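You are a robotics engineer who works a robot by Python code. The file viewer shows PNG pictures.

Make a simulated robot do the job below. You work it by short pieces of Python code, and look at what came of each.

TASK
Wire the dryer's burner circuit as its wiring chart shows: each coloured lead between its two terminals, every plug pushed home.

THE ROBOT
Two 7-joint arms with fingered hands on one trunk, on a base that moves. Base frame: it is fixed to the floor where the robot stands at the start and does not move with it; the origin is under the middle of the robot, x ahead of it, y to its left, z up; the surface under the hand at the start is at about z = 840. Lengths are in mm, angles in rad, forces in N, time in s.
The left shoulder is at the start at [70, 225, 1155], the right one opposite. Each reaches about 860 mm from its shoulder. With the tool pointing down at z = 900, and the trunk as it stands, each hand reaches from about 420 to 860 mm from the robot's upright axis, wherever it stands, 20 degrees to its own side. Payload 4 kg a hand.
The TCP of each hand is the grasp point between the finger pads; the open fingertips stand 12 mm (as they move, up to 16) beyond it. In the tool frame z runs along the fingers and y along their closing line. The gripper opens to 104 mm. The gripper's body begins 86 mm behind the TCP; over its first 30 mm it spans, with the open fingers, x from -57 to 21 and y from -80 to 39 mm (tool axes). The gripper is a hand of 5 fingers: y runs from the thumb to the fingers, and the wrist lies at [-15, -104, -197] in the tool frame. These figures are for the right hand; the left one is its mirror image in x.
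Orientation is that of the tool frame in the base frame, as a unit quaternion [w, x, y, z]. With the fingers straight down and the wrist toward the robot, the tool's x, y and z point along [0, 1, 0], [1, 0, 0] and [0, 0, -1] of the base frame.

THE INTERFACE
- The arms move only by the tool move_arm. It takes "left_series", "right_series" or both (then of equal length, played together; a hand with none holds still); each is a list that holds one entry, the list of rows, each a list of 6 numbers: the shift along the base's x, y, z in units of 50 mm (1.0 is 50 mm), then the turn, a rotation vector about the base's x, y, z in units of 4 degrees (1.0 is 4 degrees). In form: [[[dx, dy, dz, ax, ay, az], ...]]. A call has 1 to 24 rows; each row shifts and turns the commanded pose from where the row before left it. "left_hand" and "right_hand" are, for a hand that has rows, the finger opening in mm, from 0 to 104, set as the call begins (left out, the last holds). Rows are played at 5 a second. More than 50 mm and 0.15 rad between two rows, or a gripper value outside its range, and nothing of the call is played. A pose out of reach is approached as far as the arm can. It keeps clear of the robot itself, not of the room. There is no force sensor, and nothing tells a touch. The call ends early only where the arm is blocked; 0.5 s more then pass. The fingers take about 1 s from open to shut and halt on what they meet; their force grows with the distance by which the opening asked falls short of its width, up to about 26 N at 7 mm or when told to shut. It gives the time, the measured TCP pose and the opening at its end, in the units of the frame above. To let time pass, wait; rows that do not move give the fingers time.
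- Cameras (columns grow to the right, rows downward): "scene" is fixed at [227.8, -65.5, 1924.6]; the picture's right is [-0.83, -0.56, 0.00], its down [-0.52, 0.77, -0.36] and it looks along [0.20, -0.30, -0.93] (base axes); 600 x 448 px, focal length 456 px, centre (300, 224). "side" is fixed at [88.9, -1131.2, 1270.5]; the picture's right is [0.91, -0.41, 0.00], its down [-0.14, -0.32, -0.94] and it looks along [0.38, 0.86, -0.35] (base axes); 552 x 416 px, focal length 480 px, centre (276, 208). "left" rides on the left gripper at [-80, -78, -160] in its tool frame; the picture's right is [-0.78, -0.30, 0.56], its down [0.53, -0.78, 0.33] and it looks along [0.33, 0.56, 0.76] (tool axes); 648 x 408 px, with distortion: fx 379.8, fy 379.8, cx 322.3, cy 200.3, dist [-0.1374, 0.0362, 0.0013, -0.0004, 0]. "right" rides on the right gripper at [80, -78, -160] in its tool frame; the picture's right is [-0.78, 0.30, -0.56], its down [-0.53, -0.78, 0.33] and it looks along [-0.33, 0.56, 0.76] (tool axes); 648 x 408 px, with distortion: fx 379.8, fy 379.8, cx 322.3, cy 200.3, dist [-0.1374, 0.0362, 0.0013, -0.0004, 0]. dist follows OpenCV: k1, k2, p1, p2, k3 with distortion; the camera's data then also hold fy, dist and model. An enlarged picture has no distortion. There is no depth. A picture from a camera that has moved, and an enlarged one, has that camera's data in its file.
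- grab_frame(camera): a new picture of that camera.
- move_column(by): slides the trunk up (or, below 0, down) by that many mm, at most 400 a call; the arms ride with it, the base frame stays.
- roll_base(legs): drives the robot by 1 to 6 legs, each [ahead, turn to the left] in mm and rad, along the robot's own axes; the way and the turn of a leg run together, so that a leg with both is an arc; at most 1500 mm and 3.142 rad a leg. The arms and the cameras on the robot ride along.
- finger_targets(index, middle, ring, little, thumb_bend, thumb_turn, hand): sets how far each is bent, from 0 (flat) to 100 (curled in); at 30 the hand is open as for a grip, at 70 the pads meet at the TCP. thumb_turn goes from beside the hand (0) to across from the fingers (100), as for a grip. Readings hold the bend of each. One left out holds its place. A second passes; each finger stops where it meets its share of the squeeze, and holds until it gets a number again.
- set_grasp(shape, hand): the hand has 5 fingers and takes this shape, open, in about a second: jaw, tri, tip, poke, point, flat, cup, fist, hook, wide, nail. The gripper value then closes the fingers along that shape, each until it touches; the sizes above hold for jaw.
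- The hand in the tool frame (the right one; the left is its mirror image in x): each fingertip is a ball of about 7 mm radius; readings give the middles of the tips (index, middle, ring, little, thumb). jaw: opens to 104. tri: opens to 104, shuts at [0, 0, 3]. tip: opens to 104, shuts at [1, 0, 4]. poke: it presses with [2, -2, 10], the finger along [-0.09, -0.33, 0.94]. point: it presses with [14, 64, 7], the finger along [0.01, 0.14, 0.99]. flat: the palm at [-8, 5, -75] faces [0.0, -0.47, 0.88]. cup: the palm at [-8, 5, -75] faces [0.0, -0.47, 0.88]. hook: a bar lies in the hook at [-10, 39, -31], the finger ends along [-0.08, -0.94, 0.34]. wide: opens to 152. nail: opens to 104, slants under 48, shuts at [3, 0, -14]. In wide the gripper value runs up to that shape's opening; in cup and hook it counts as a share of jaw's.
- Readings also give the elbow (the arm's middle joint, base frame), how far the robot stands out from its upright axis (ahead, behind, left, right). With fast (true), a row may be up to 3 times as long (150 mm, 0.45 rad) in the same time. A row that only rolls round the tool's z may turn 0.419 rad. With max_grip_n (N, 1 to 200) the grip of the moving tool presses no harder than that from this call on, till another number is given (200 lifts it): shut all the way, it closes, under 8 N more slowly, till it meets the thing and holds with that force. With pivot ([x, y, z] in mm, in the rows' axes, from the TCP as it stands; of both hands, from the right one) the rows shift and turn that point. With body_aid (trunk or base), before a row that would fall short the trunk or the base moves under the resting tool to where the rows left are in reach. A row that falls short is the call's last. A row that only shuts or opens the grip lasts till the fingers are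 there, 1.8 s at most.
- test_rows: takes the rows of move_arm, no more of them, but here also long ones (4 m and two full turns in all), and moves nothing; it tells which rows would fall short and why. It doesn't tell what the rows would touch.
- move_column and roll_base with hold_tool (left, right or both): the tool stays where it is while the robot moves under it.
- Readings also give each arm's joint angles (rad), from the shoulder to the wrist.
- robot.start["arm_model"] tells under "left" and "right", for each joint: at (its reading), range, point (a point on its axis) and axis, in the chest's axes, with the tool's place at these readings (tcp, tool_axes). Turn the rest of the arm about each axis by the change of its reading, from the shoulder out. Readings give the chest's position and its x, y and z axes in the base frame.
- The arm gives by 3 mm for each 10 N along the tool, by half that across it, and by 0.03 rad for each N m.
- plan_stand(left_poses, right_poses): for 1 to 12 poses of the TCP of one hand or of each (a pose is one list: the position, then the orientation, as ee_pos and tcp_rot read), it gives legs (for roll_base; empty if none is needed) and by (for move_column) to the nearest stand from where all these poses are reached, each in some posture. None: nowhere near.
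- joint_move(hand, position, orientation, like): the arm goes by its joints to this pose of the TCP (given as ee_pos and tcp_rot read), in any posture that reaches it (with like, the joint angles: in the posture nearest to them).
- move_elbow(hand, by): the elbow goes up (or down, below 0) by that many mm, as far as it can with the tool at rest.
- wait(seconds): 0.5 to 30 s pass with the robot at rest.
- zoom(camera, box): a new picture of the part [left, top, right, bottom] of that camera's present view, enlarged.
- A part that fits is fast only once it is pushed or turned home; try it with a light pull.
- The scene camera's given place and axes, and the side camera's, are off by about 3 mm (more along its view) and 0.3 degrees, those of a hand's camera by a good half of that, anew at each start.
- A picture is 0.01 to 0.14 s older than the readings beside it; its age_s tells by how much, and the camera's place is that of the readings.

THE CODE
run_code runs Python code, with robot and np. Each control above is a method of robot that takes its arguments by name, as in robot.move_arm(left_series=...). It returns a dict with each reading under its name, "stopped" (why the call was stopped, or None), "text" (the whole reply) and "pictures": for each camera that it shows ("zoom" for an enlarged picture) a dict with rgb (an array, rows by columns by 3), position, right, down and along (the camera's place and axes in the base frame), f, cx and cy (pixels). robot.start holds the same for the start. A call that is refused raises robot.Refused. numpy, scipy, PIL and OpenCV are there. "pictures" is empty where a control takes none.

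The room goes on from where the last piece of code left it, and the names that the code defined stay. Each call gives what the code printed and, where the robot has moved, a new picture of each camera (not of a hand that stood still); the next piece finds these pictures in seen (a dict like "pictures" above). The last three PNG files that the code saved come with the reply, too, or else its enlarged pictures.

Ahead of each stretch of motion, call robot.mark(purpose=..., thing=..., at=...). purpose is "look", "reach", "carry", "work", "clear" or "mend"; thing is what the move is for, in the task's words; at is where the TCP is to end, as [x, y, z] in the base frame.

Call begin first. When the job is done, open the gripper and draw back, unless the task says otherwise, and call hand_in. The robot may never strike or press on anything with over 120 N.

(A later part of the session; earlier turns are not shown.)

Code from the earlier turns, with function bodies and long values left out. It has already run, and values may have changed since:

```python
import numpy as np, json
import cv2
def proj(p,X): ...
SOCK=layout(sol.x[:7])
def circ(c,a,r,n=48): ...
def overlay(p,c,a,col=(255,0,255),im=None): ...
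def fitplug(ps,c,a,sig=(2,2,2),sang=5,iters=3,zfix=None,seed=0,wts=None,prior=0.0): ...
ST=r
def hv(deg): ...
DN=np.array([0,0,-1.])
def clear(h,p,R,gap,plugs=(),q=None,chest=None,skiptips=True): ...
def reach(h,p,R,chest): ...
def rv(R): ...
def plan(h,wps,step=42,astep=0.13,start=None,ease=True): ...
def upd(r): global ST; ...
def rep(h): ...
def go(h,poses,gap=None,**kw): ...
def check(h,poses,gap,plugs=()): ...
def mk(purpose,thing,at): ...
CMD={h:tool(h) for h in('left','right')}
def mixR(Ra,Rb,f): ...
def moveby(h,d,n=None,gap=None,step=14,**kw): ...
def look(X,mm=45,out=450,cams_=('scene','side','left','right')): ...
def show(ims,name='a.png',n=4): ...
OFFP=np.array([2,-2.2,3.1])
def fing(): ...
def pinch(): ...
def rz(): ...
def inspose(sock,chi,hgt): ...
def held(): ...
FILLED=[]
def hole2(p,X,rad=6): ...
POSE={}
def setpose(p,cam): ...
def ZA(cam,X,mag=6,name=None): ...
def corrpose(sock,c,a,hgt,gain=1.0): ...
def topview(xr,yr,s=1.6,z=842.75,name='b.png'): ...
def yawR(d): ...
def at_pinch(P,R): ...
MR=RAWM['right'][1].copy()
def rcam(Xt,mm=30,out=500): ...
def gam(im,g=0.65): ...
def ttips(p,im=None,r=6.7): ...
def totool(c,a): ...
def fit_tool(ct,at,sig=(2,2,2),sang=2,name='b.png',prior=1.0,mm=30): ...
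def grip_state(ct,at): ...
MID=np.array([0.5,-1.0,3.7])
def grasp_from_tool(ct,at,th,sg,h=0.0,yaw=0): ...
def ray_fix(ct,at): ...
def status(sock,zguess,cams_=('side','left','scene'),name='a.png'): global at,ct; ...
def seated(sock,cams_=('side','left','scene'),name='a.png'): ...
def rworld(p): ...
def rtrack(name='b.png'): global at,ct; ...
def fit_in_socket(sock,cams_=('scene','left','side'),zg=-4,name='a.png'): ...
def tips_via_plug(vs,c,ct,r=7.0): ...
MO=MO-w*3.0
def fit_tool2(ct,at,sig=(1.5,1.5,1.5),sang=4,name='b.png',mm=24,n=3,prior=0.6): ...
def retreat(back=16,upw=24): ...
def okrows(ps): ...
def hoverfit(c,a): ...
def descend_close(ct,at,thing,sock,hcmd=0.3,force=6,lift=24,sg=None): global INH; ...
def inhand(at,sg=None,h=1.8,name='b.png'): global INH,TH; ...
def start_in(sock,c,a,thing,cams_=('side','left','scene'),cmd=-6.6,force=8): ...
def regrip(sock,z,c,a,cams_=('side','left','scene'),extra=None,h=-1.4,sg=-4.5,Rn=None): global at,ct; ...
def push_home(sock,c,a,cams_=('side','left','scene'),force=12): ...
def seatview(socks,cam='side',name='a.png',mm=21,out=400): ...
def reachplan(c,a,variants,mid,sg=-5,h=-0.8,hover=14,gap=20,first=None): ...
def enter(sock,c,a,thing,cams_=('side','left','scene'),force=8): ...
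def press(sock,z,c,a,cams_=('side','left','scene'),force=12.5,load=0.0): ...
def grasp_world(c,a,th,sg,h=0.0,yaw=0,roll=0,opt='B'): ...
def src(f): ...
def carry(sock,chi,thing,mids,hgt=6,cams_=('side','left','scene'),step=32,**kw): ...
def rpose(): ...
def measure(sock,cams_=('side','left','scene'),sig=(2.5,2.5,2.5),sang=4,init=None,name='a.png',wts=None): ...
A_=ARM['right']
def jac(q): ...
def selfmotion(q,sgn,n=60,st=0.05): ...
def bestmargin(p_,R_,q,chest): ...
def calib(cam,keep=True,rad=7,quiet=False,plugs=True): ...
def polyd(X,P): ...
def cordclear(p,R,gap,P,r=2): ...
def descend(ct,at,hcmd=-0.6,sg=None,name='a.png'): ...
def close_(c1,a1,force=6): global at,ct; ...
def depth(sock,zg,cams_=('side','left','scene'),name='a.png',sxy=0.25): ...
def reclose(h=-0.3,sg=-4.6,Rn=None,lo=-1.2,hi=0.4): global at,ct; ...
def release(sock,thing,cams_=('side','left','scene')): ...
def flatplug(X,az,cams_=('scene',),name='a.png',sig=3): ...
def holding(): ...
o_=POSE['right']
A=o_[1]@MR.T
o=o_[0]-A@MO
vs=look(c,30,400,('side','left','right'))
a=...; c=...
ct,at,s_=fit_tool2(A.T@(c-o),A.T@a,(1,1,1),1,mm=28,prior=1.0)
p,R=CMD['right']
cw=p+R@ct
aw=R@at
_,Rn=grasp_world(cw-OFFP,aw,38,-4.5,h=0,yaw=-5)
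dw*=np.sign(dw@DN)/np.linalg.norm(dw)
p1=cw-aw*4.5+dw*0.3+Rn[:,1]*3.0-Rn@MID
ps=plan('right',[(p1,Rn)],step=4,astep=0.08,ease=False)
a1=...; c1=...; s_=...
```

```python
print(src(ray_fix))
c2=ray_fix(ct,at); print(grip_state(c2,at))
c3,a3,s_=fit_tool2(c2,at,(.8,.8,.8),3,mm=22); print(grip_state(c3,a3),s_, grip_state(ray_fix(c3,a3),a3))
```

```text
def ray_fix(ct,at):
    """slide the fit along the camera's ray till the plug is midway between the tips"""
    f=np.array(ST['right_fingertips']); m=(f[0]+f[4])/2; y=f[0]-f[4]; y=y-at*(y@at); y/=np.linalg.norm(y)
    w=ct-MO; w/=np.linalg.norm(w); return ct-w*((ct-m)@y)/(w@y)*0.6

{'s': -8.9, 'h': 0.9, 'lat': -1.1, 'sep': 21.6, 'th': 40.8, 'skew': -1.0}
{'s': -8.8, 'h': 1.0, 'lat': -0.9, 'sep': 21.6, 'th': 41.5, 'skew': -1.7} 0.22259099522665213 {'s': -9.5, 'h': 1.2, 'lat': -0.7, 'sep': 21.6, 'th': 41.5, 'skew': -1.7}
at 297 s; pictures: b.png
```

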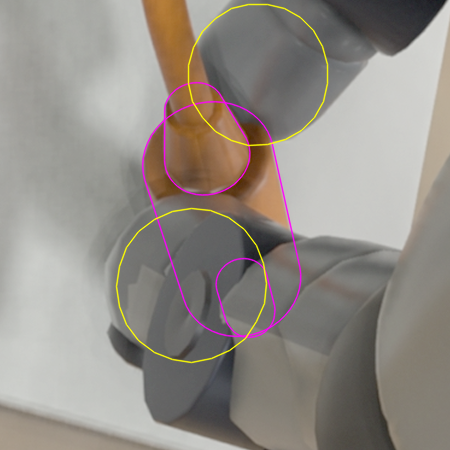

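```python
ct,at=ray_fix(c3,a3),a3
p,R=CMD['right']; aw=R@at; dw=np.cross(R[:,1],aw); dw*=np.sign(dw@DN)/np.linalg.norm(dw)
d=aw*5+dw*1.6
mk('mend','orange lead plug',p+d)
go('right',[(p,R),(p,R),(p+d*.5,R),(p+d,R)],gap=17)
c1,a1,s_=fit_tool2(ct-R.T@d+[0,-2,0],at,(1,1.5,1),4,'a.png',mm=26); g=grip_state(c1,a1); print('astride',g,round(s_,2))
if -1.5<g['h']<0.6:
    g=close_(c1,a1); ct=ray_fix(ct,at); print(grip_state(ct,at))
show([gam(p_['rgb'],.7) for p_ in look(c,30,400,('side','left'))],'c.png')
```

```text
t=299.1 right at [ 512.8 -501.2  859.6] err [-2.95 -1.42  1.59] rot [-0.04 -0.17 -0.03] gap 18.1 chest z 1171.9 elbow [150.4, -507.8, 1023.4] stopped None
astride {'s': -6.2, 'h': -3.4, 'lat': -3.6, 'sep': 30.9, 'th': 39.9, 'skew': -0.4} 0.28
at 299 s; pictures: scene, right, side, a.png, c.png
```

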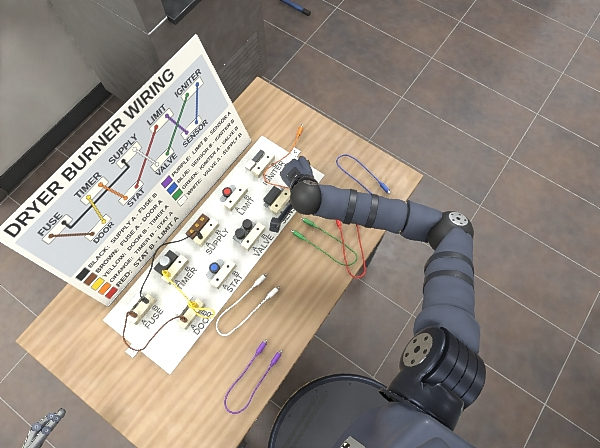

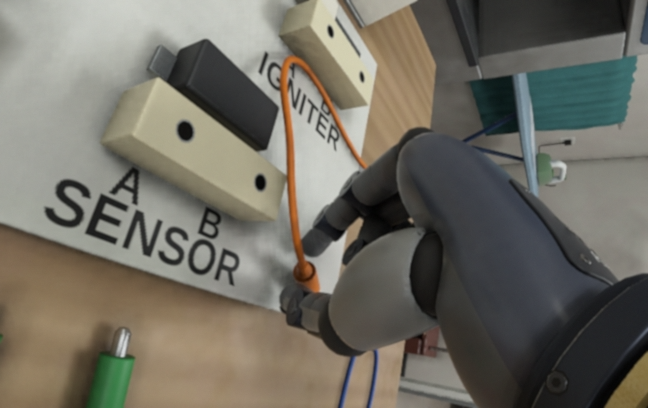

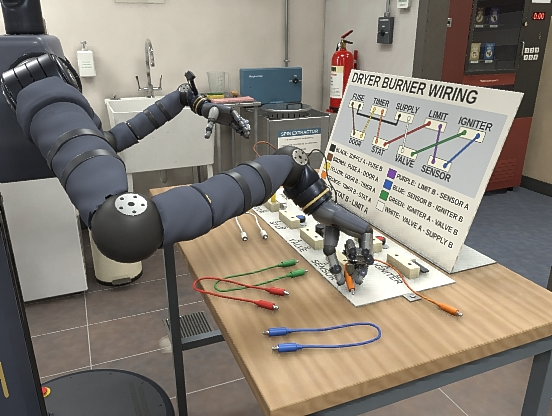

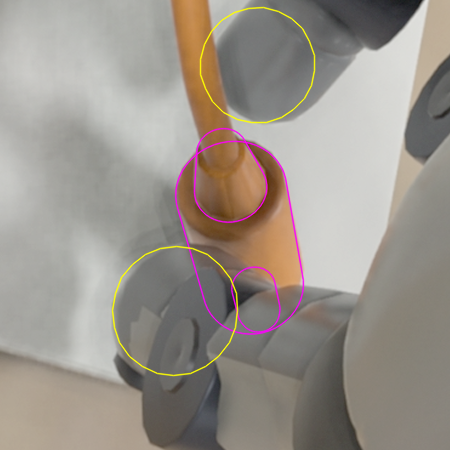

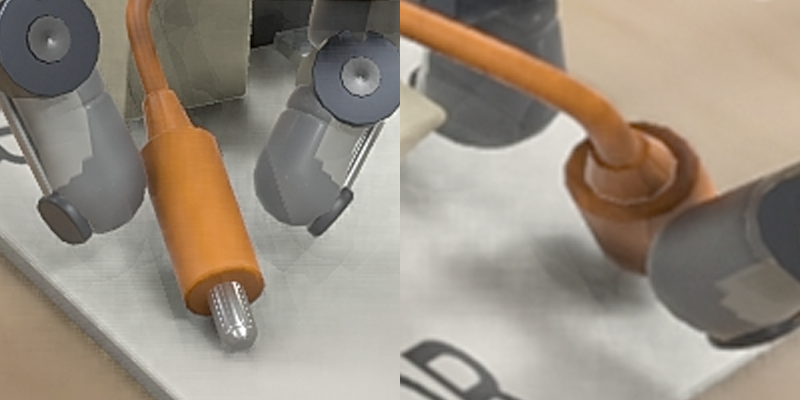

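```python
p,R=CMD['right']; d=-dw*3.2+aw*1.0
go('right',[(p+d,R)])
c1,a1,s_=fit_tool2(c1-R.T@d*0.8,a1,(1,1,1),3,'a.png',mm=26); g=grip_state(c1,a1); print('astride',g,round(s_,2))
if -1.4<g['h']<0.7:
    mk('reach','orange lead plug',p+d)
    g=close_(c1,a1); ct=ray_fix(ct,at); print(grip_state(ct,at))
show([gam(p_['rgb'],.7) for p_ in look(c,30,400,('side','left'))],'c.png')
```

```text
t=299.7 right at [ 512.4 -505.1  862.6] err [-2.8  -3.29  1.98] rot [-0.04 -0.17 -0.03] gap 18.1 chest z 1171.9 elbow [148.7, -509.2, 1023.6] stopped None
astride {'s': -6.9, 'h': -1.9, 'lat': -3.8, 'sep': 30.9, 'th': 37.1, 'skew': -1.1} 0.26
at 300 s; pictures: scene, right, side, a.png, c.png
```

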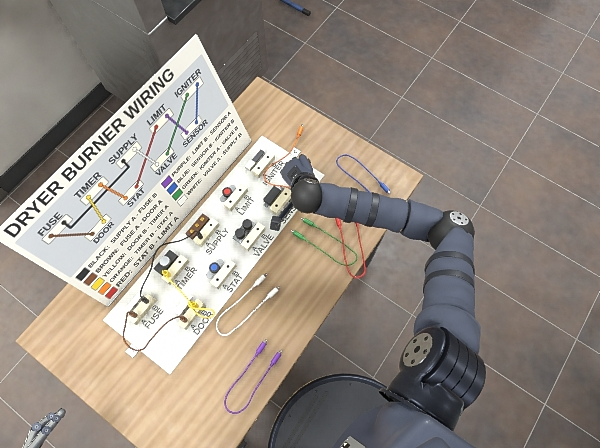

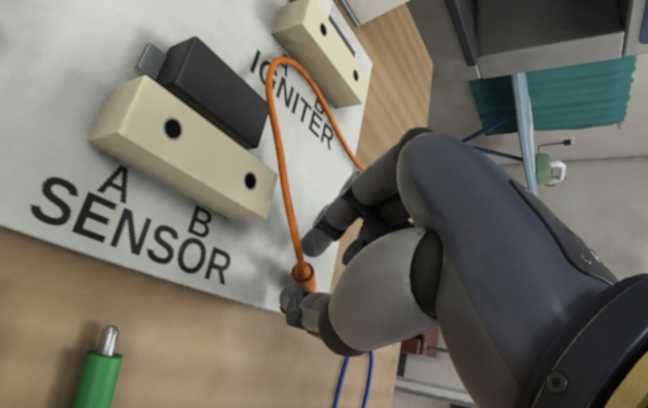

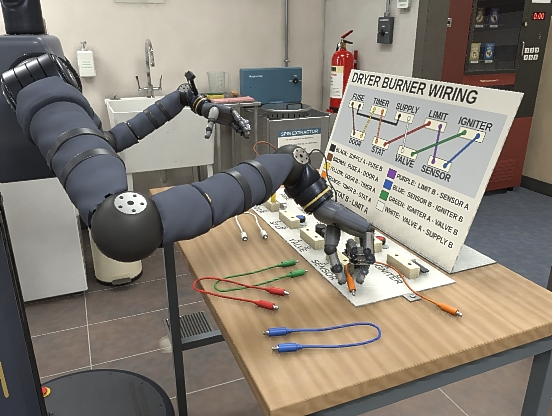

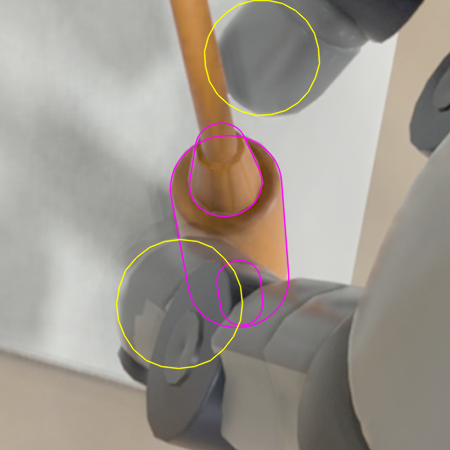

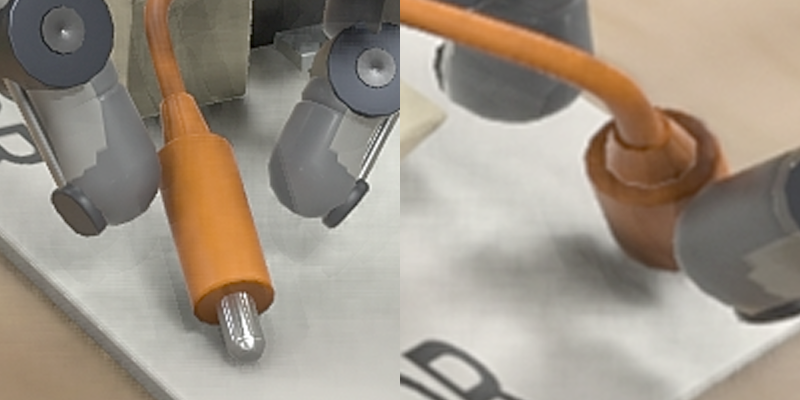

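```python
p,R=CMD['right']; d=-dw*3.0+aw*1.0-R[:,1]*0.8
go('right',[(p+d,R)])
c1,a1,s_=fit_tool2(c1+R.T@dw*1.5,a1,(1,1,1),3,'a.png',mm=26); g=grip_state(c1,a1); print('astride',g,round(s_,2))
if -1.4<g['h']<0.7:
    mk('reach','orange lead plug',p+d)
    g=close_(c1,a1); ct=ray_fix(ct,at); print(grip_state(ct,at))
show([gam(p_['rgb'],.7) for p_ in look(c,30,400,('side','left'))],'c.png')
```

```text
t=300.8 right at [ 511.3 -505.2  866. ] err [-2.6  -1.67  2.92] rot [ 0.14 -0.18  0.05] gap 18.1 chest z 1171.9 elbow [149.7, -512.9, 1025.2] stopped None
astride {'s': -7.6, 'h': -0.4, 'lat': -4.2, 'sep': 30.9, 'th': 38.8, 'skew': 1.2} 0.26
t=303.0 right at [ 511.3 -505.5  866. ] err [-2.6  -1.97  2.92] rot [ 0.08 -0.05  0.19] gap 0.4 chest z 1171.9 elbow [153.3, -512.1, 1025.7] stopped None
  tips [2.8, 4.0, 4.0] [-0.8, -5.3, 3.0] gap 0.4 pinchCMD [ 513.33 -504.89  859.34]
closed {'s': -7.8, 'h': 1.9, 'lat': -5.9, 'sep': 10.0, 'th': 32.0, 'skew': 4.2} 0.18
{'s': -18.4, 'h': 2.0, 'lat': -2.9, 'sep': 10.0, 'th': 32.0, 'skew': 4.2}
at 306 s; pictures: scene, right, side, a.png, b.png, c.png
```

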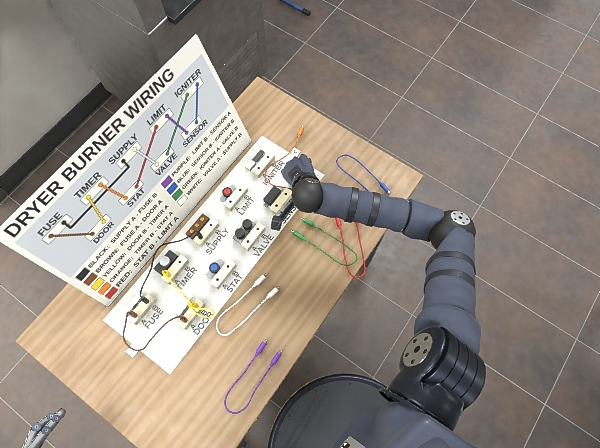

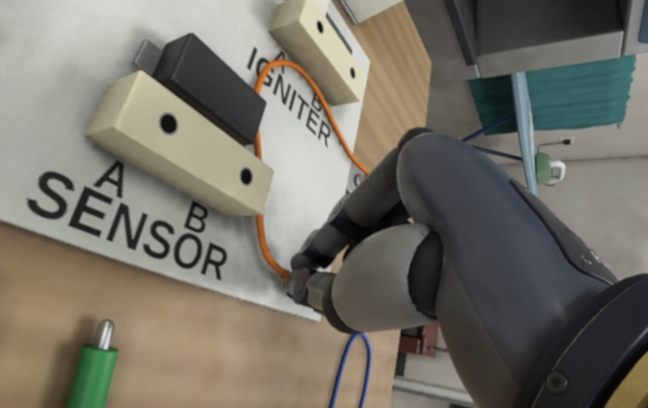

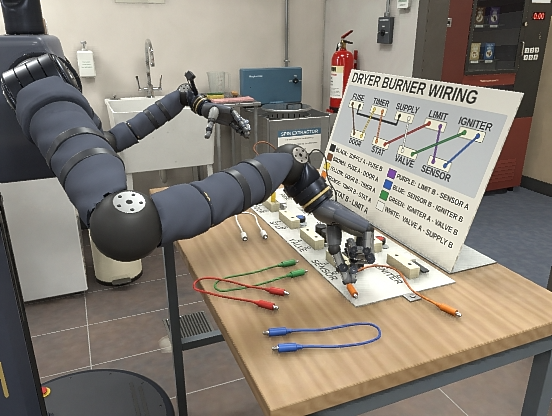

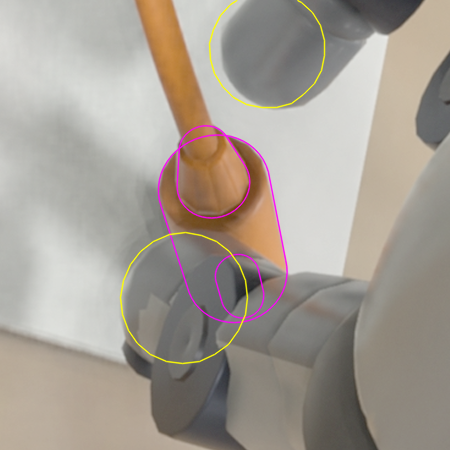

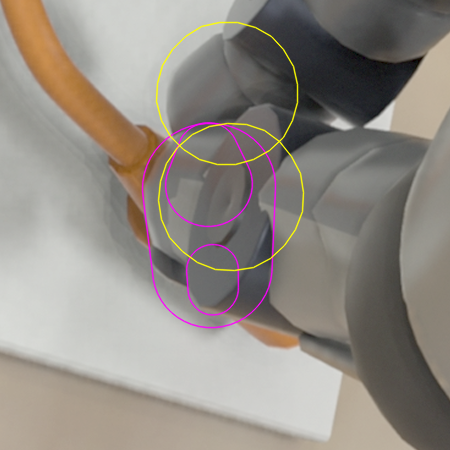

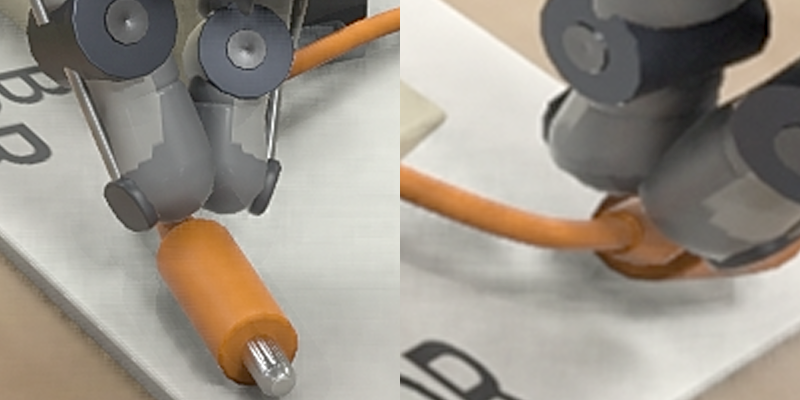

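```python
vs=look((509,-520,845),36,420,('side','left'))
best=None
for sd,az in enumerate((-85,-95,-75)):
    r_=fitplug(vs,np.array([509,-520,845.]),hv(az),(3,5,1.2),6,seed=sd); print(r_[0],np.degrees(np.arctan2(r_[1][1],r_[1][0])).round(1),np.degrees(np.arcsin(r_[1][2])).round(1),round(r_[2],3))
    if best is None or r_[2]>best[2]: best=r_
c,a,_=best
show([overlay(p,c,a,im=gam(p['rgb'],.7)) for p in vs],'a.png')
for th in(34,37,40):
  for yw in(-10,0,10):
    p1,R1=grasp_world(c,a,th,-3,h=1.0,yaw=yw,roll=2); cl=clear('right',p1-OFFP-[0,0,1.5],R1,20,FILLED); print(th,yw,cl['blocks'],cl['table'])
```

```text
[ 509.55 -513.91  840.11] -102.1 -2.7 0.208
[ 502.47 -524.14  847.32] -101.1 -2.9 0.216
[ 505.16 -522.7   843.58] -86.8 -25.3 0.142
34 -10 (9.2, 15) (3.6, 1)
34 0 (5.0, 2) (3.6, 1)
34 10 (2.1, 2) (3.6, 1)
37 -10 (13.2, 2) (4.3, 1)
37 0 (8.3, 2) (4.3, 1)
37 10 (5.2, 2) (4.3, 1)
40 -10 (16.8, 2) (4.9, 1)
40 0 (11.6, 2) (4.9, 1)
40 10 (7.9, 2) (4.9, 1)
at 309 s; pictures: a.png
```

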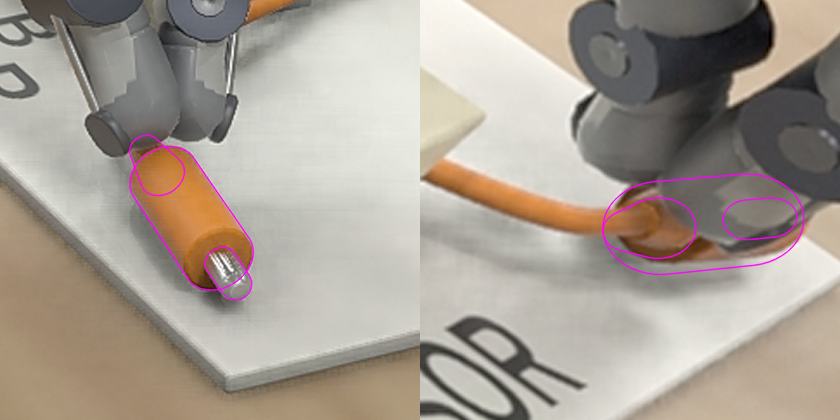

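```python
ZP=838.75
c,a,s_=fitplug(vs[:1],np.array([505,-520.5,ZP+6]),hv(-101),(2,3,.01),4,zfix=True); print(c,np.degrees(np.arctan2(a[1],a[0])),s_)
SG=-3; p1,R1=grasp_world(c,a,36,SG,h=1.0,yaw=-4,roll=2); p0,R0=CMD['right']
ps=plan('right',[(p0+[0,-3,8],mixR(R0,R1,.3)),(p1+[0,0,15],R1,10)],step=10,astep=0.11,ease=False)
print(check('right',ps+[(p1,R1)],20,FILLED))
if okrows(ps+[(p1-[0,0,4],R1)]):
    mk('mend','orange lead plug',p1); go('right',ps,gap=20); fing()
    calib('right',False); vs=look(c,32,400,('side','left','right')); o_=POSE.pop('right'); A=o_[1]@MR.T; o=o_[0]-A@MO; print('tool vs CMD-OFFP',o-(CMD['right'][0]-OFFP))
    c,a,s_=fitplug(vs,c,a,(2,3,.6),4); print(c,np.degrees(np.arctan2(a[1],a[0])),np.degrees(np.arcsin(a[2])),s_)
    show([overlay(p,c,a,im=gam(p['rgb'],.7)) for p in vs],'a.png')
    ct,at=hoverfit(c,a)
```

```text
[ 504.7  -521.64  844.75] -102.67324223168109 0.2829233891255147
(6, 0.37, {'table': (5.3, 1, 5), 'chart': (147.2, 2, 5), 'blocks': (7.3, 2, 5), 'plugs': (148.9, 22, 4)})
t=313.9 right at [ 506.  -520.8  868.7] err [-2.97 -2.22  2.24] rot [-0.04  0.01  0.07] gap 21.1 chest z 1171.9 elbow [168.9, -494.2, 1005.1] stopped None
  tips [-0.9, 15.7, 3.8] [0.1, -17.7, 2.7] gap 21.1 pinchCMD [ 508.2  -521.49  863.79]
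calib right [ 0.69 -0.03  0.45  0.11 -0.03 -0.02] {'SENSOR A': 0.0, 'SENSOR B': 0.0}
tool vs CMD-OFFP [ 0.09 -6.77  0.93]
[ 503.83 -524.47  848.19] -104.65370846869797 -3.886762392683296 0.19282113846822
{'s': -6.9, 'h': 13.0, 'lat': -1.2, 'sep': 33.4, 'th': 30.2, 'skew': 0.7} 0.2 offset [-1.07  0.55 -0.15]
at 314 s; pictures: scene, right, side, a.png, b.png
```

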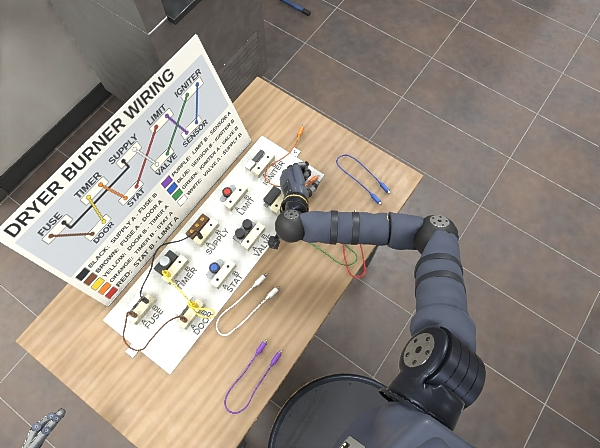

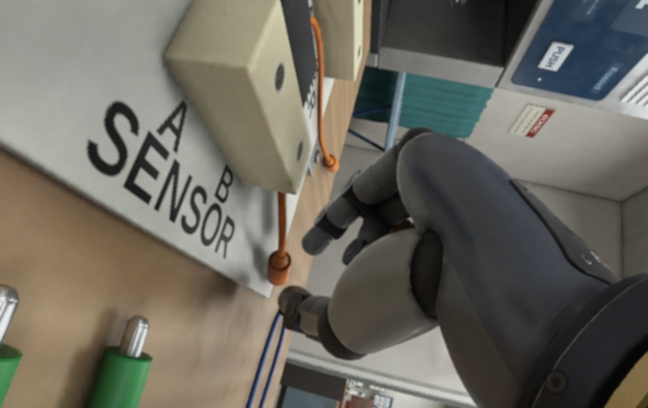

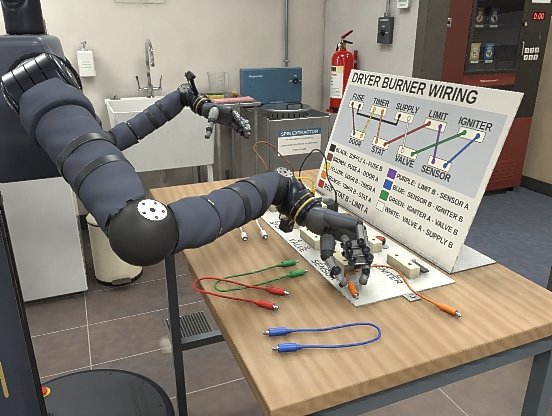

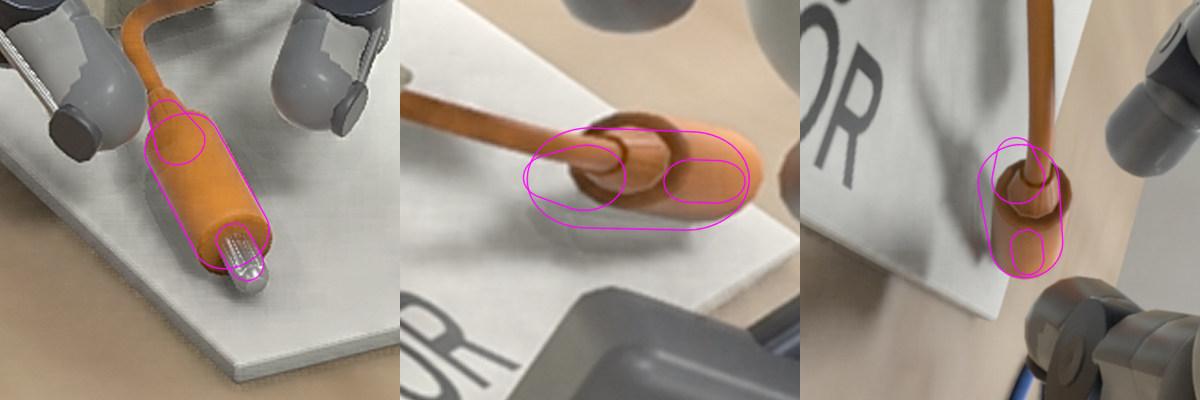

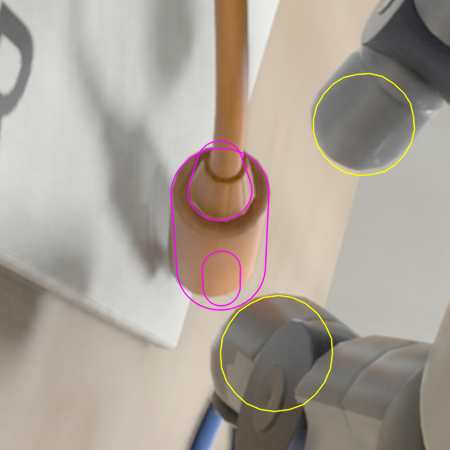

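```python
def multifit(vs,c0,azs,els,sig=(2,3,1.5),sang=5,wts=None,zfloor=None):
    res=[]
    for az in azs:
        for el in els:
            a0=hv(az)*np.cos(np.radians(el))+np.array([0,0,np.sin(np.radians(el))]); c_=np.array(c0,float)
            if zfloor is not None: c_[2]=zfloor+max(6*np.cos(np.radians(el))-13*np.sin(np.radians(el)),2.6-19.7*np.sin(np.radians(el)))
            res.append(fitplug(vs,c_,a0,sig,sang,wts=wts,seed=len(res)))
    res.sort(key=lambda r:-r[2])
    for r_ in res[:3]: print('  ',r_[0],'az',np.degrees(np.arctan2(r_[1][1],r_[1][0])).round(1),'el',np.degrees(np.arcsin(r_[1][2])).round(1),round(r_[2],3))
    return res[0][:2]
calib('right',False,quiet=True); vs=look(c,32,400,('side','left','right','scene')); POSE.pop('right')
c,a=multifit(vs,(504,-524,850),(-103,-110),(-12,-20),wts=[1,1,1,.4],zfloor=ZP)
show([overlay(p,c,a,im=gam(p['rgb'],.7)) for p in vs],'a.png')
c0,a0=totool(c,a); ct,at,s_=fit_tool2(c0,a0,(2,2,2),1.5,mm=30,prior=1.0); print(grip_state(ct,at),s_,CMD['right'][1]@(ct-c0))
```

```text
[ 502.96 -526.23  849.12] az -102.1 el -10.9 0.213
   [ 502.91 -526.14  849.15] az -102.0 el -10.9 0.212
   [ 502.92 -526.22  849.13] az -102.2 el -10.8 0.212
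{'s': -9.4, 'h': 13.5, 'lat': 0.2, 'sep': 33.4, 'th': 25.8, 'skew': 3.8} 0.37865180882734384 [ 0.74  0.65 -2.34]
at 314 s; pictures: a.png, b.png
```

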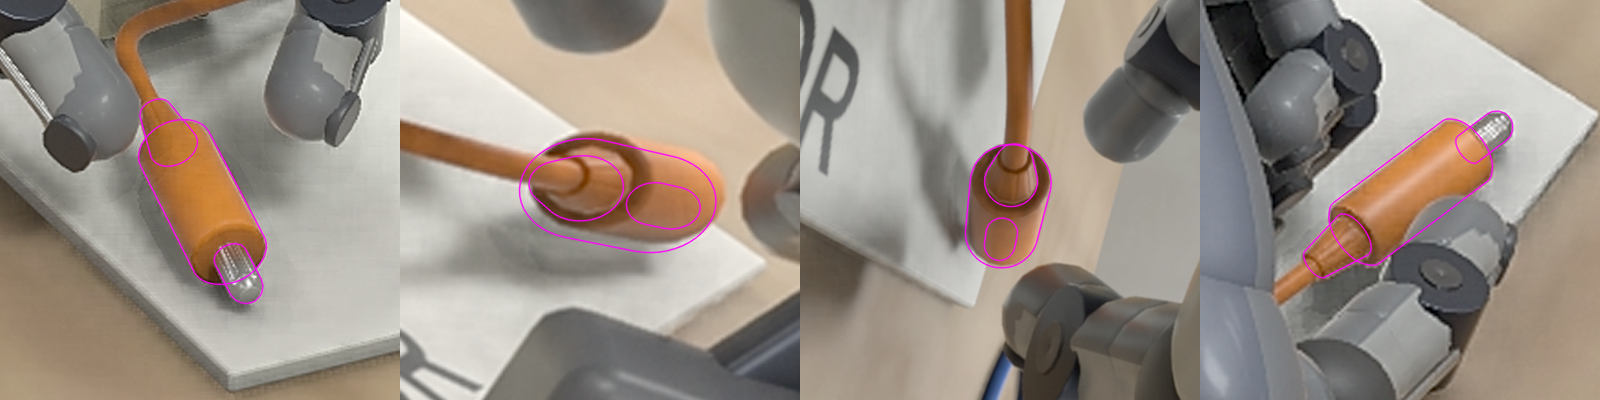

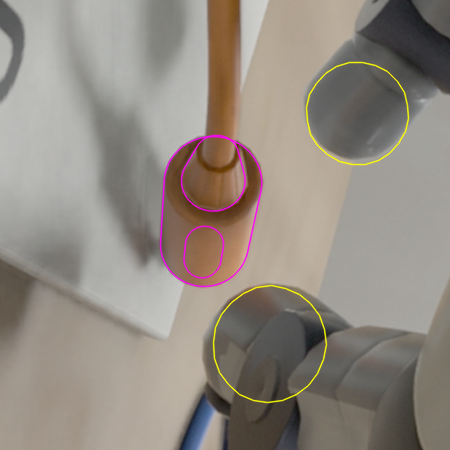

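```python
def tipsview(cams_=('side','scene'),off=(0,0,0),plug=None,name='a.png',mm=30,out=500):
    p,R=CMD['right']; f=np.array(ST['right_fingertips'])[[0,4]]; X=p-OFFP+np.array(off)+f@R.T
    vs=look(X.mean(0)-[0,0,5],mm,out,cams_); ims=[]
    for q in vs:
        im=gam(q['rgb'],.7)
        if plug is not None: im=overlay(q,*plug,im=im)
        for x in X:
            w=x-q['position']; w/=np.linalg.norm(w)
            cv2.polylines(im,[np.round((proj(q,circ(x,w,7.2,40))-.5)*16).astype(np.int32)],True,(255,255,0),1,cv2.LINE_AA,4)
        ims.append(im)
    show(ims,name)
tipsview(plug=(c,a))
```

```text
at 314 s; pictures: a.png
```

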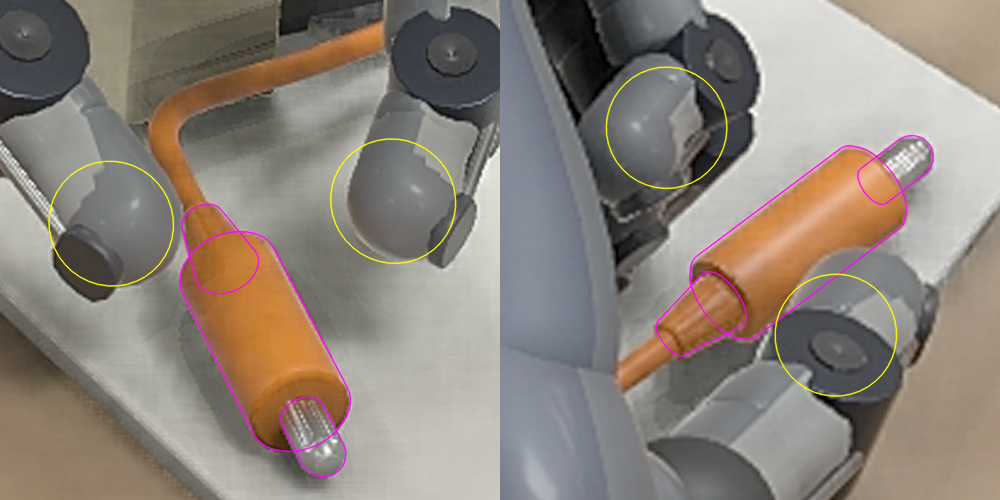

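```python
p,R=CMD['right']; off=np.array([0,-4.8,1.5])
c0=R.T@(c+OFFP-p-off); ct,at,s_=fit_tool2(c0,R.T@a,(1,1,1),1.0,mm=30,prior=1.5,name=None); print(grip_state(ct,at),s_,R@(ct-c0))
cw=p+R@ct; aw=R@at
_,Rn=grasp_world(cw-OFFP,aw,36,-4,h=0,yaw=0,roll=2)
dw=np.cross(Rn[:,1],aw); dw*=np.sign(dw@DN)/np.linalg.norm(dw)
p1=cw-aw*3.5+dw*0.8-Rn@MID
print(clear('right',p1-OFFP+off,Rn,20,FILLED))
ps=plan('right',[(p1+[0,0,4],Rn),(p1,Rn,5)],step=6,astep=0.09,ease=False)
if okrows(ps):
    mk('reach','orange lead plug',p1); go('right',ps)
    c1,a1,s_=fit_tool2(Rn.T@(cw-p1),Rn.T@aw,(1,1,1),2,'a.png',mm=26); g=grip_state(c1,a1); print('astride',g,round(s_,2))
    tipsview(off=off,plug=(c,a),name='c.png')
```

```text
{'s': -5.5, 'h': 13.1, 'lat': -1.5, 'sep': 33.4, 'th': 25.2, 'skew': 4.2} 0.3968194623217184 [ 0.31 -0.08  0.16]
{'table': (7.9, 1), 'chart': (153.7, 2), 'blocks': (19.0, 2), 'plugs': (175.9, 22)}
t=315.1 right at [ 506.6 -519.7  855.6] err [-0.78 -1.43  1.79] rot [-0.27  0.07 -0.16] gap 21.0 chest z 1171.9 elbow [145.4, -509.9, 1023.1] stopped None
astride {'s': -3.7, 'h': -1.0, 'lat': -0.2, 'sep': 33.4, 'th': 36.2, 'skew': -0.3} 0.32
at 315 s; pictures: scene, right, side, a.png, c.png
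```

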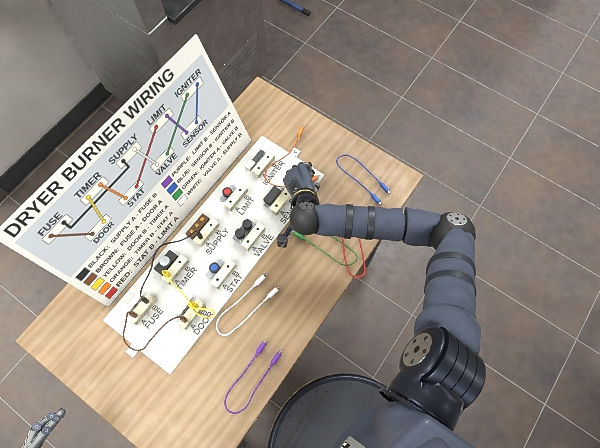

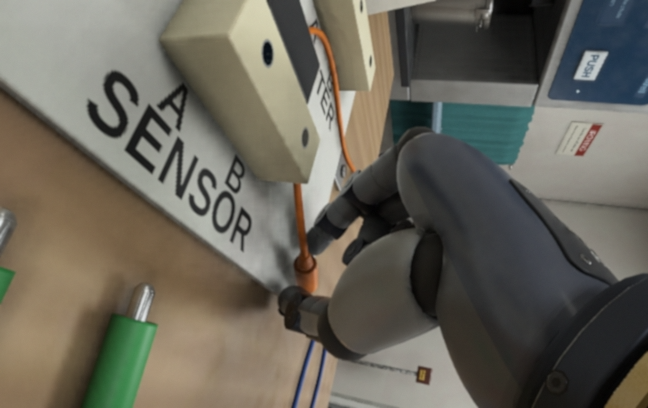

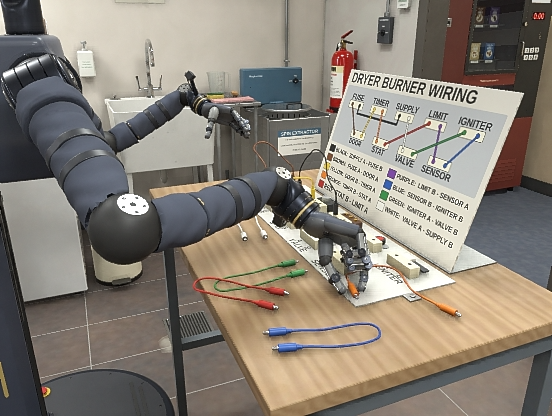

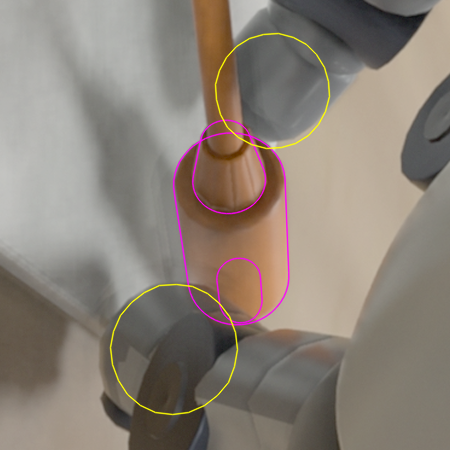

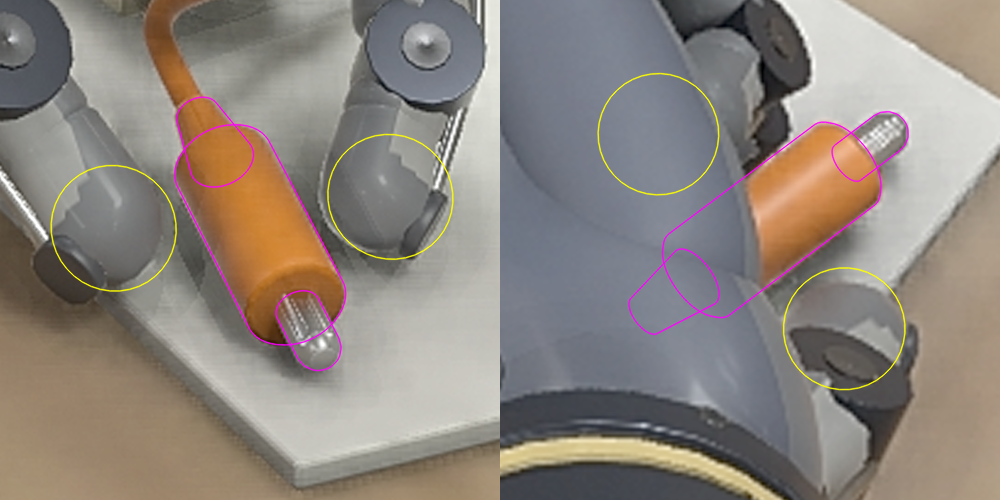

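```python
g=close_(c1,a1); ct=ray_fix(ct,at); print(grip_state(ct,at))
```

```text
t=316.4 right at [ 505.3 -519.6  856.3] err [-2.08 -1.33  2.49] rot [-0.27  0.01 -0.31] gap 6.7 chest z 1171.9 elbow [145.4, -509.9, 1023.1] stopped None
  tips [2.0, 9.0, 4.2] [-0.7, -13.9, 2.9] gap 6.7 pinchCMD [ 506.96 -520.69  850.63]
closed {'s': -4.8, 'h': -1.5, 'lat': -0.3, 'sep': 23.1, 'th': 36.6, 'skew': 0.7} 0.21
{'s': -5.2, 'h': -1.5, 'lat': -0.2, 'sep': 23.1, 'th': 36.6, 'skew': 0.7}
at 317 s; pictures: scene, right, side, b.png
```

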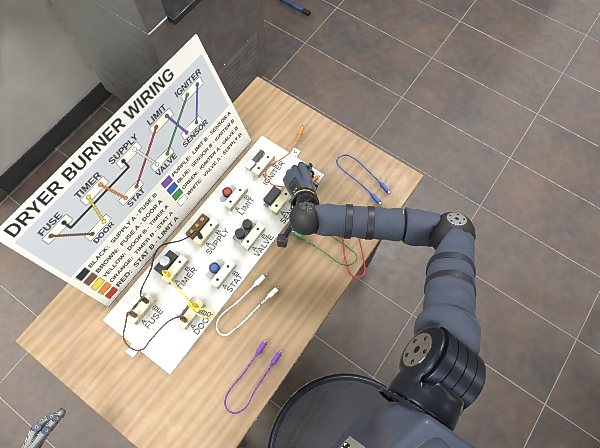

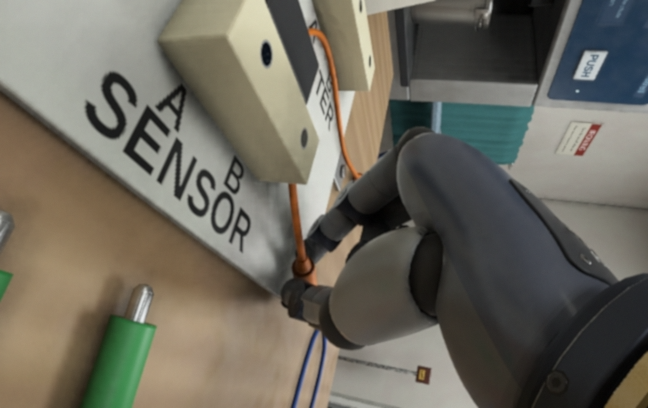

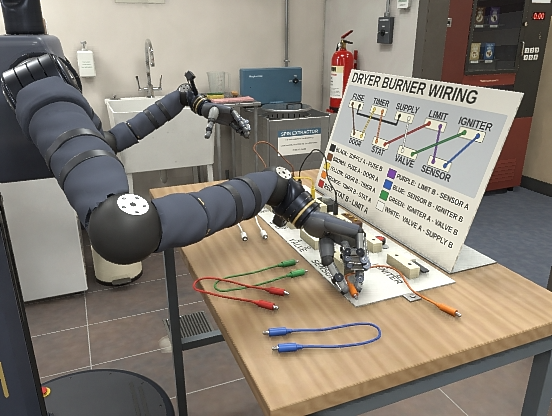

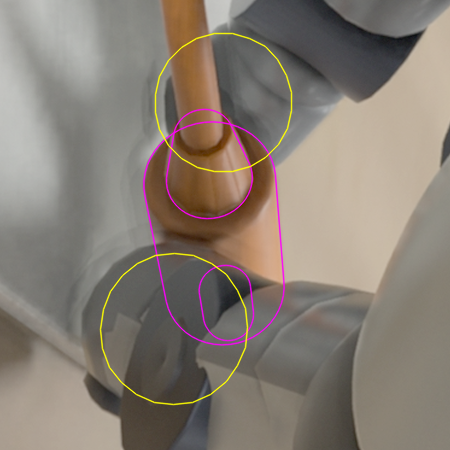

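```python
INH=(ct,at); TH=36.6
mk('carry','orange lead plug',SOCK['STAT A']+[0,0,30])
moveby('right',[-4,-3,16],2); fing()
if holding():
    z0=ST['chest position'][2]; r=robot.move_column(by=float(1265-z0),hold_tool='left'); upd(r); dz=ST['chest position'][2]-z0
    CMD['right']=(CMD['right'][0]+[0,0,dz],CMD['right'][1]); rep('right'); fing()
    p0,R0=CMD['right']; p2,R2=inspose('STAT A',55,6)
    ps=plan('right',[at_pinch((420,-500,985),mixR(R0,R2,.5)),at_pinch((390,-400,1000),mixR(R0,R2,.95))],step=30)
    print(check('right',ps,12,FILLED))
    if holding() and okrows(ps):
        go('right',ps); fing(); print(ST['right_joint angles'])
        ct,at,s_=fit_tool2(ct,at,(.8,.8,.8),3,mm=22); g=grip_state(ct,at); print(g,s_)
```

```text
t=317.5 right at [ 501.3 -521.9  870.9] err [-2.08 -0.63  1.09] rot [-0.01  0.08 -0.27] gap 5.4 chest z 1171.9 elbow [142.1, -516.2, 1031.6] stopped None
  tips [0.7, 9.2, 4.5] [-0.7, -13.9, 2.9] gap 5.4 pinchCMD [ 502.96 -523.69  866.63]
t=319.4 right at [ 501.9 -522.5  963.6] err [-1.48 -1.23  4.29] rot [-0.27  0.01 -0.31] gap 7.6 chest z 1261.4 elbow [143.4, -517.0, 1124.2] stopped None
  tips [0.7, 9.2, 4.5] [-0.7, -13.9, 2.9] gap 7.6 pinchCMD [ 502.96 -523.69  956.13]
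(13, 0.19, {'table': (99.0, 0, 0), 'chart': (196.4, 2, 0), 'blocks': (99.0, 0, 0), 'plugs': (224.0, 22, 0)})
t=322.5 right at [ 387.3 -403.6 1009.4] err [-1.29 -1.54  6.25] rot [0.05 0.05 0.17] gap 7.5 chest z 1261.4 elbow [-1.6, -534.8, 1348.5] stopped None
  tips [1.7, 9.3, 4.0] [1.2, -14.0, 3.1] gap 7.5 pinchCMD [ 390. -400. 1000.]
[0.716, 1.977, -1.332, 2.335, 0.281, -0.353, 2.199]
{'s': -5.6, 'h': -1.8, 'lat': 0.3, 'sep': 23.3, 'th': 39.2, 'skew': -2.4} 0.269845535882554
at 323 s; pictures: scene, right, side, b.png
```

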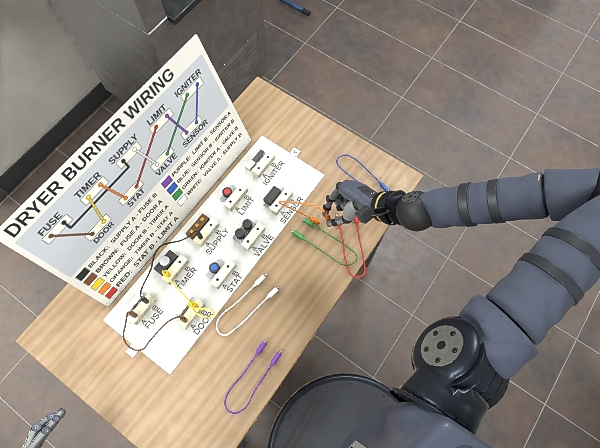

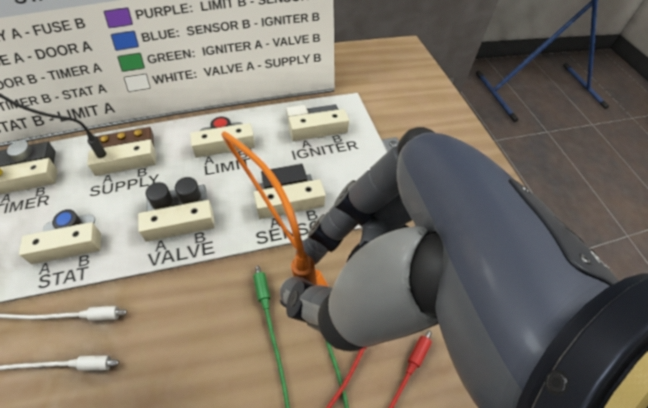

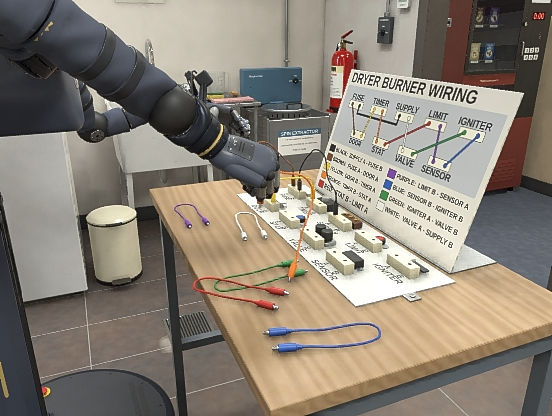

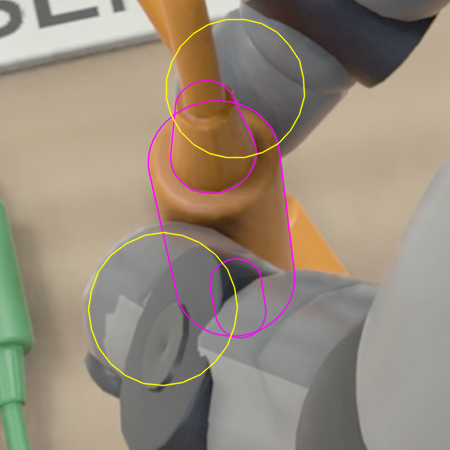

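```python
ch=np.array(ST['chest position'])
for q,e,m in selfmotion(ST['right_joint angles'],-1,110)[3::8]: print(np.round(q,2),(e+ch).round(),round(m,2))
vs=look((430,-430,900),110,480,('side','scene','left')); show([gam(p['rgb'],.7) for p in vs],'a.png')
```

```text
[ 0.82  1.97 -1.41  2.33  0.38 -0.37  2.08] [  -9. -537. 1339.] 0.18
[ 1.05  1.96 -1.57  2.33  0.55 -0.41  1.86] [ -24. -538. 1315.] 0.18
[ 1.3   1.97 -1.76  2.33  0.69 -0.47  1.66] [ -39. -537. 1287.] 0.18
[ 1.57  2.   -1.95  2.33  0.8  -0.55  1.48] [ -52. -533. 1255.] 0.18
[ 1.84  2.06 -2.12  2.33  0.89 -0.66  1.32] [ -65. -524. 1213.] 0.18
[ 2.12  2.17 -2.27  2.33  0.95 -0.81  1.15] [ -72. -507. 1161.] 0.18
[ 2.37  2.31 -2.36  2.33  0.97 -0.99  0.98] [ -69. -478. 1098.] 0.18
[ 2.6   2.49 -2.39  2.33  0.96 -1.21  0.82] [ -49. -435. 1035.] 0.07
[ 2.81  2.68 -2.37  2.33  0.9  -1.43  0.65] [ -11. -384.  983.] -0.12
[ 3.01  2.86 -2.31  2.33  0.81 -1.64  0.47] [  42. -330.  949.] -0.3
[ 3.21  3.03 -2.22  2.33  0.69 -1.82  0.27] [ 102. -279.  937.] -0.46
[ 3.4   3.16 -2.11  2.33  0.53 -1.96  0.06] [ 164. -237.  945.] -0.59
[ 3.6   3.26 -1.99  2.33  0.35 -2.06 -0.17] [ 221. -204.  969.] -0.7
[ 3.79  3.33 -1.86  2.33  0.15 -2.11 -0.41] [ 272. -182. 1004.] -0.83
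at 323 s; pictures: a.png
```

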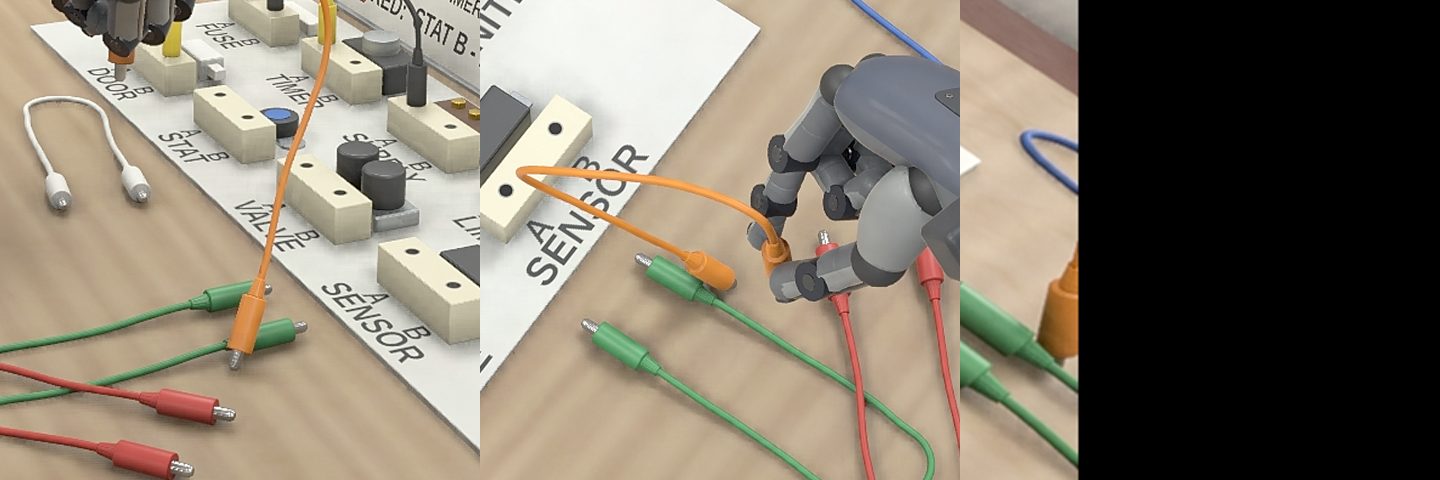

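```python
qs=np.array(ST['right_joint angles']); p0,R0=CMD['right']; INH=(ray_fix(ct,at),at); TH=39.2
def pinchpath(qa,qb,n=11):
    out=[]
    for t in np.linspace(0,1,n):
        tt,RR,_,_=A_.fk(qa*(1-t)+qb*t); out.append((tt+ch,RR))
    return out
res=[]
for chi in(55,70,85):
  p2,R2=inspose('STAT A',chi,6)
  for P in((440,-340,1040),(470,-330,1040),(480,-290,1040),(500,-330,1050)):
    ph,Rh=at_pinch(P,R2); q,e,ea=A_.ik(ph-ch,Rh,np.array([.5,.9,-.8,2.2,.5,-1.2,1.3]),60,0.15)
    if e>1.5: continue
    for qq,el,m in [(q,0,np.minimum(q-A_.lo,A_.hi-q).min())]+selfmotion(q,1,16,0.1)[3::4]+selfmotion(q,-1,8,0.1)[3::4]:
        if m<0.15 or qq[1]>1.15: continue
        PP=pinchpath(qs,qq); X=np.array([x[0] for x in PP]); dev=polyd(X,[X[0],X[-1]]).max(); rot=max(np.degrees(np.linalg.norm(rv(x[1]@mixR(R0,Rh,t).T))) for x,t in zip(PP,np.linspace(0,1,11)))
        res.append((round(dev),round(rot),round(X[:,2].min()),chi,P,np.round(qq,2)))
res.sort(key=lambda r:r[0]+r[1])
for r_ in res[:6]: print(r_)
for x in pinchpath(qs,res[0][5]): print(x[0].round())
```

```text
Traceback (most recent call last):
  File "code190", line 20, in <module>
    for x in pinchpath(qs,res[0][5]): print(x[0].round())
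                          ~~~^^^
IndexError: list index out of range
at 323 s; pictures: none, as the robot has not moved
```

```python
for chi in(55,85):
  p2,R2=inspose('STAT A',chi,6)
  for P in((440,-340,1040),(480,-290,1040),(520,-300,1040),(500,-300,1000)):
    ph,Rh=at_pinch(P,R2); b=reach('right',ph,Rh,ch); W=ph+Rh@np.array([-15,-104,-197.])
    print(chi,P,W.round(),round(np.linalg.norm(W-ch-[70,-225,0])),None if b is None else (round(b[0],2),np.round(b[1],2)))
```

```text
55 (440, -340, 1040) [ 270. -391. 1181.] 272 (np.float64(0.12), array([-0.09,  0.37,  0.57,  2.39,  0.72, -1.51,  0.78]))
55 (480, -290, 1040) [ 310. -341. 1181.] 279 (np.float64(0.14), array([ 0.06,  0.27,  0.35,  2.37,  0.49, -1.56,  0.82]))
55 (520, -300, 1040) [ 350. -351. 1181.] 318 (np.float64(0.28), array([ 0.05,  0.8 ,  0.07,  2.23,  0.62, -1.23,  1.28]))
55 (500, -300, 1000) [ 330. -351. 1141.] 314 (np.float64(0.27), array([-0.08,  0.61,  0.17,  2.25,  0.54, -1.2 ,  1.11]))
85 (440, -340, 1040) [ 318. -469. 1181.] 358 (np.float64(0.43), array([-0.17,  0.76,  0.53,  2.08,  1.37, -1.3 ,  0.41]))
85 (480, -290, 1040) [ 358. -419. 1181.] 357 (np.float64(0.43), array([-0.02,  0.84,  0.25,  2.09,  1.26, -1.17,  0.58]))
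85 (520, -300, 1040) [ 398. -429. 1181.] 395 (np.float64(0.57), array([ 0.13,  0.92,  0.08,  1.94,  1.3 , -1.09,  0.57]))
85 (500, -300, 1000) [ 378. -429. 1141.] 389 (np.float64(0.55), array([ 0.01,  0.76,  0.2 ,  1.96,  1.23, -1.14,  0.46]))
at 323 s; pictures: none, as the robot has not moved
```

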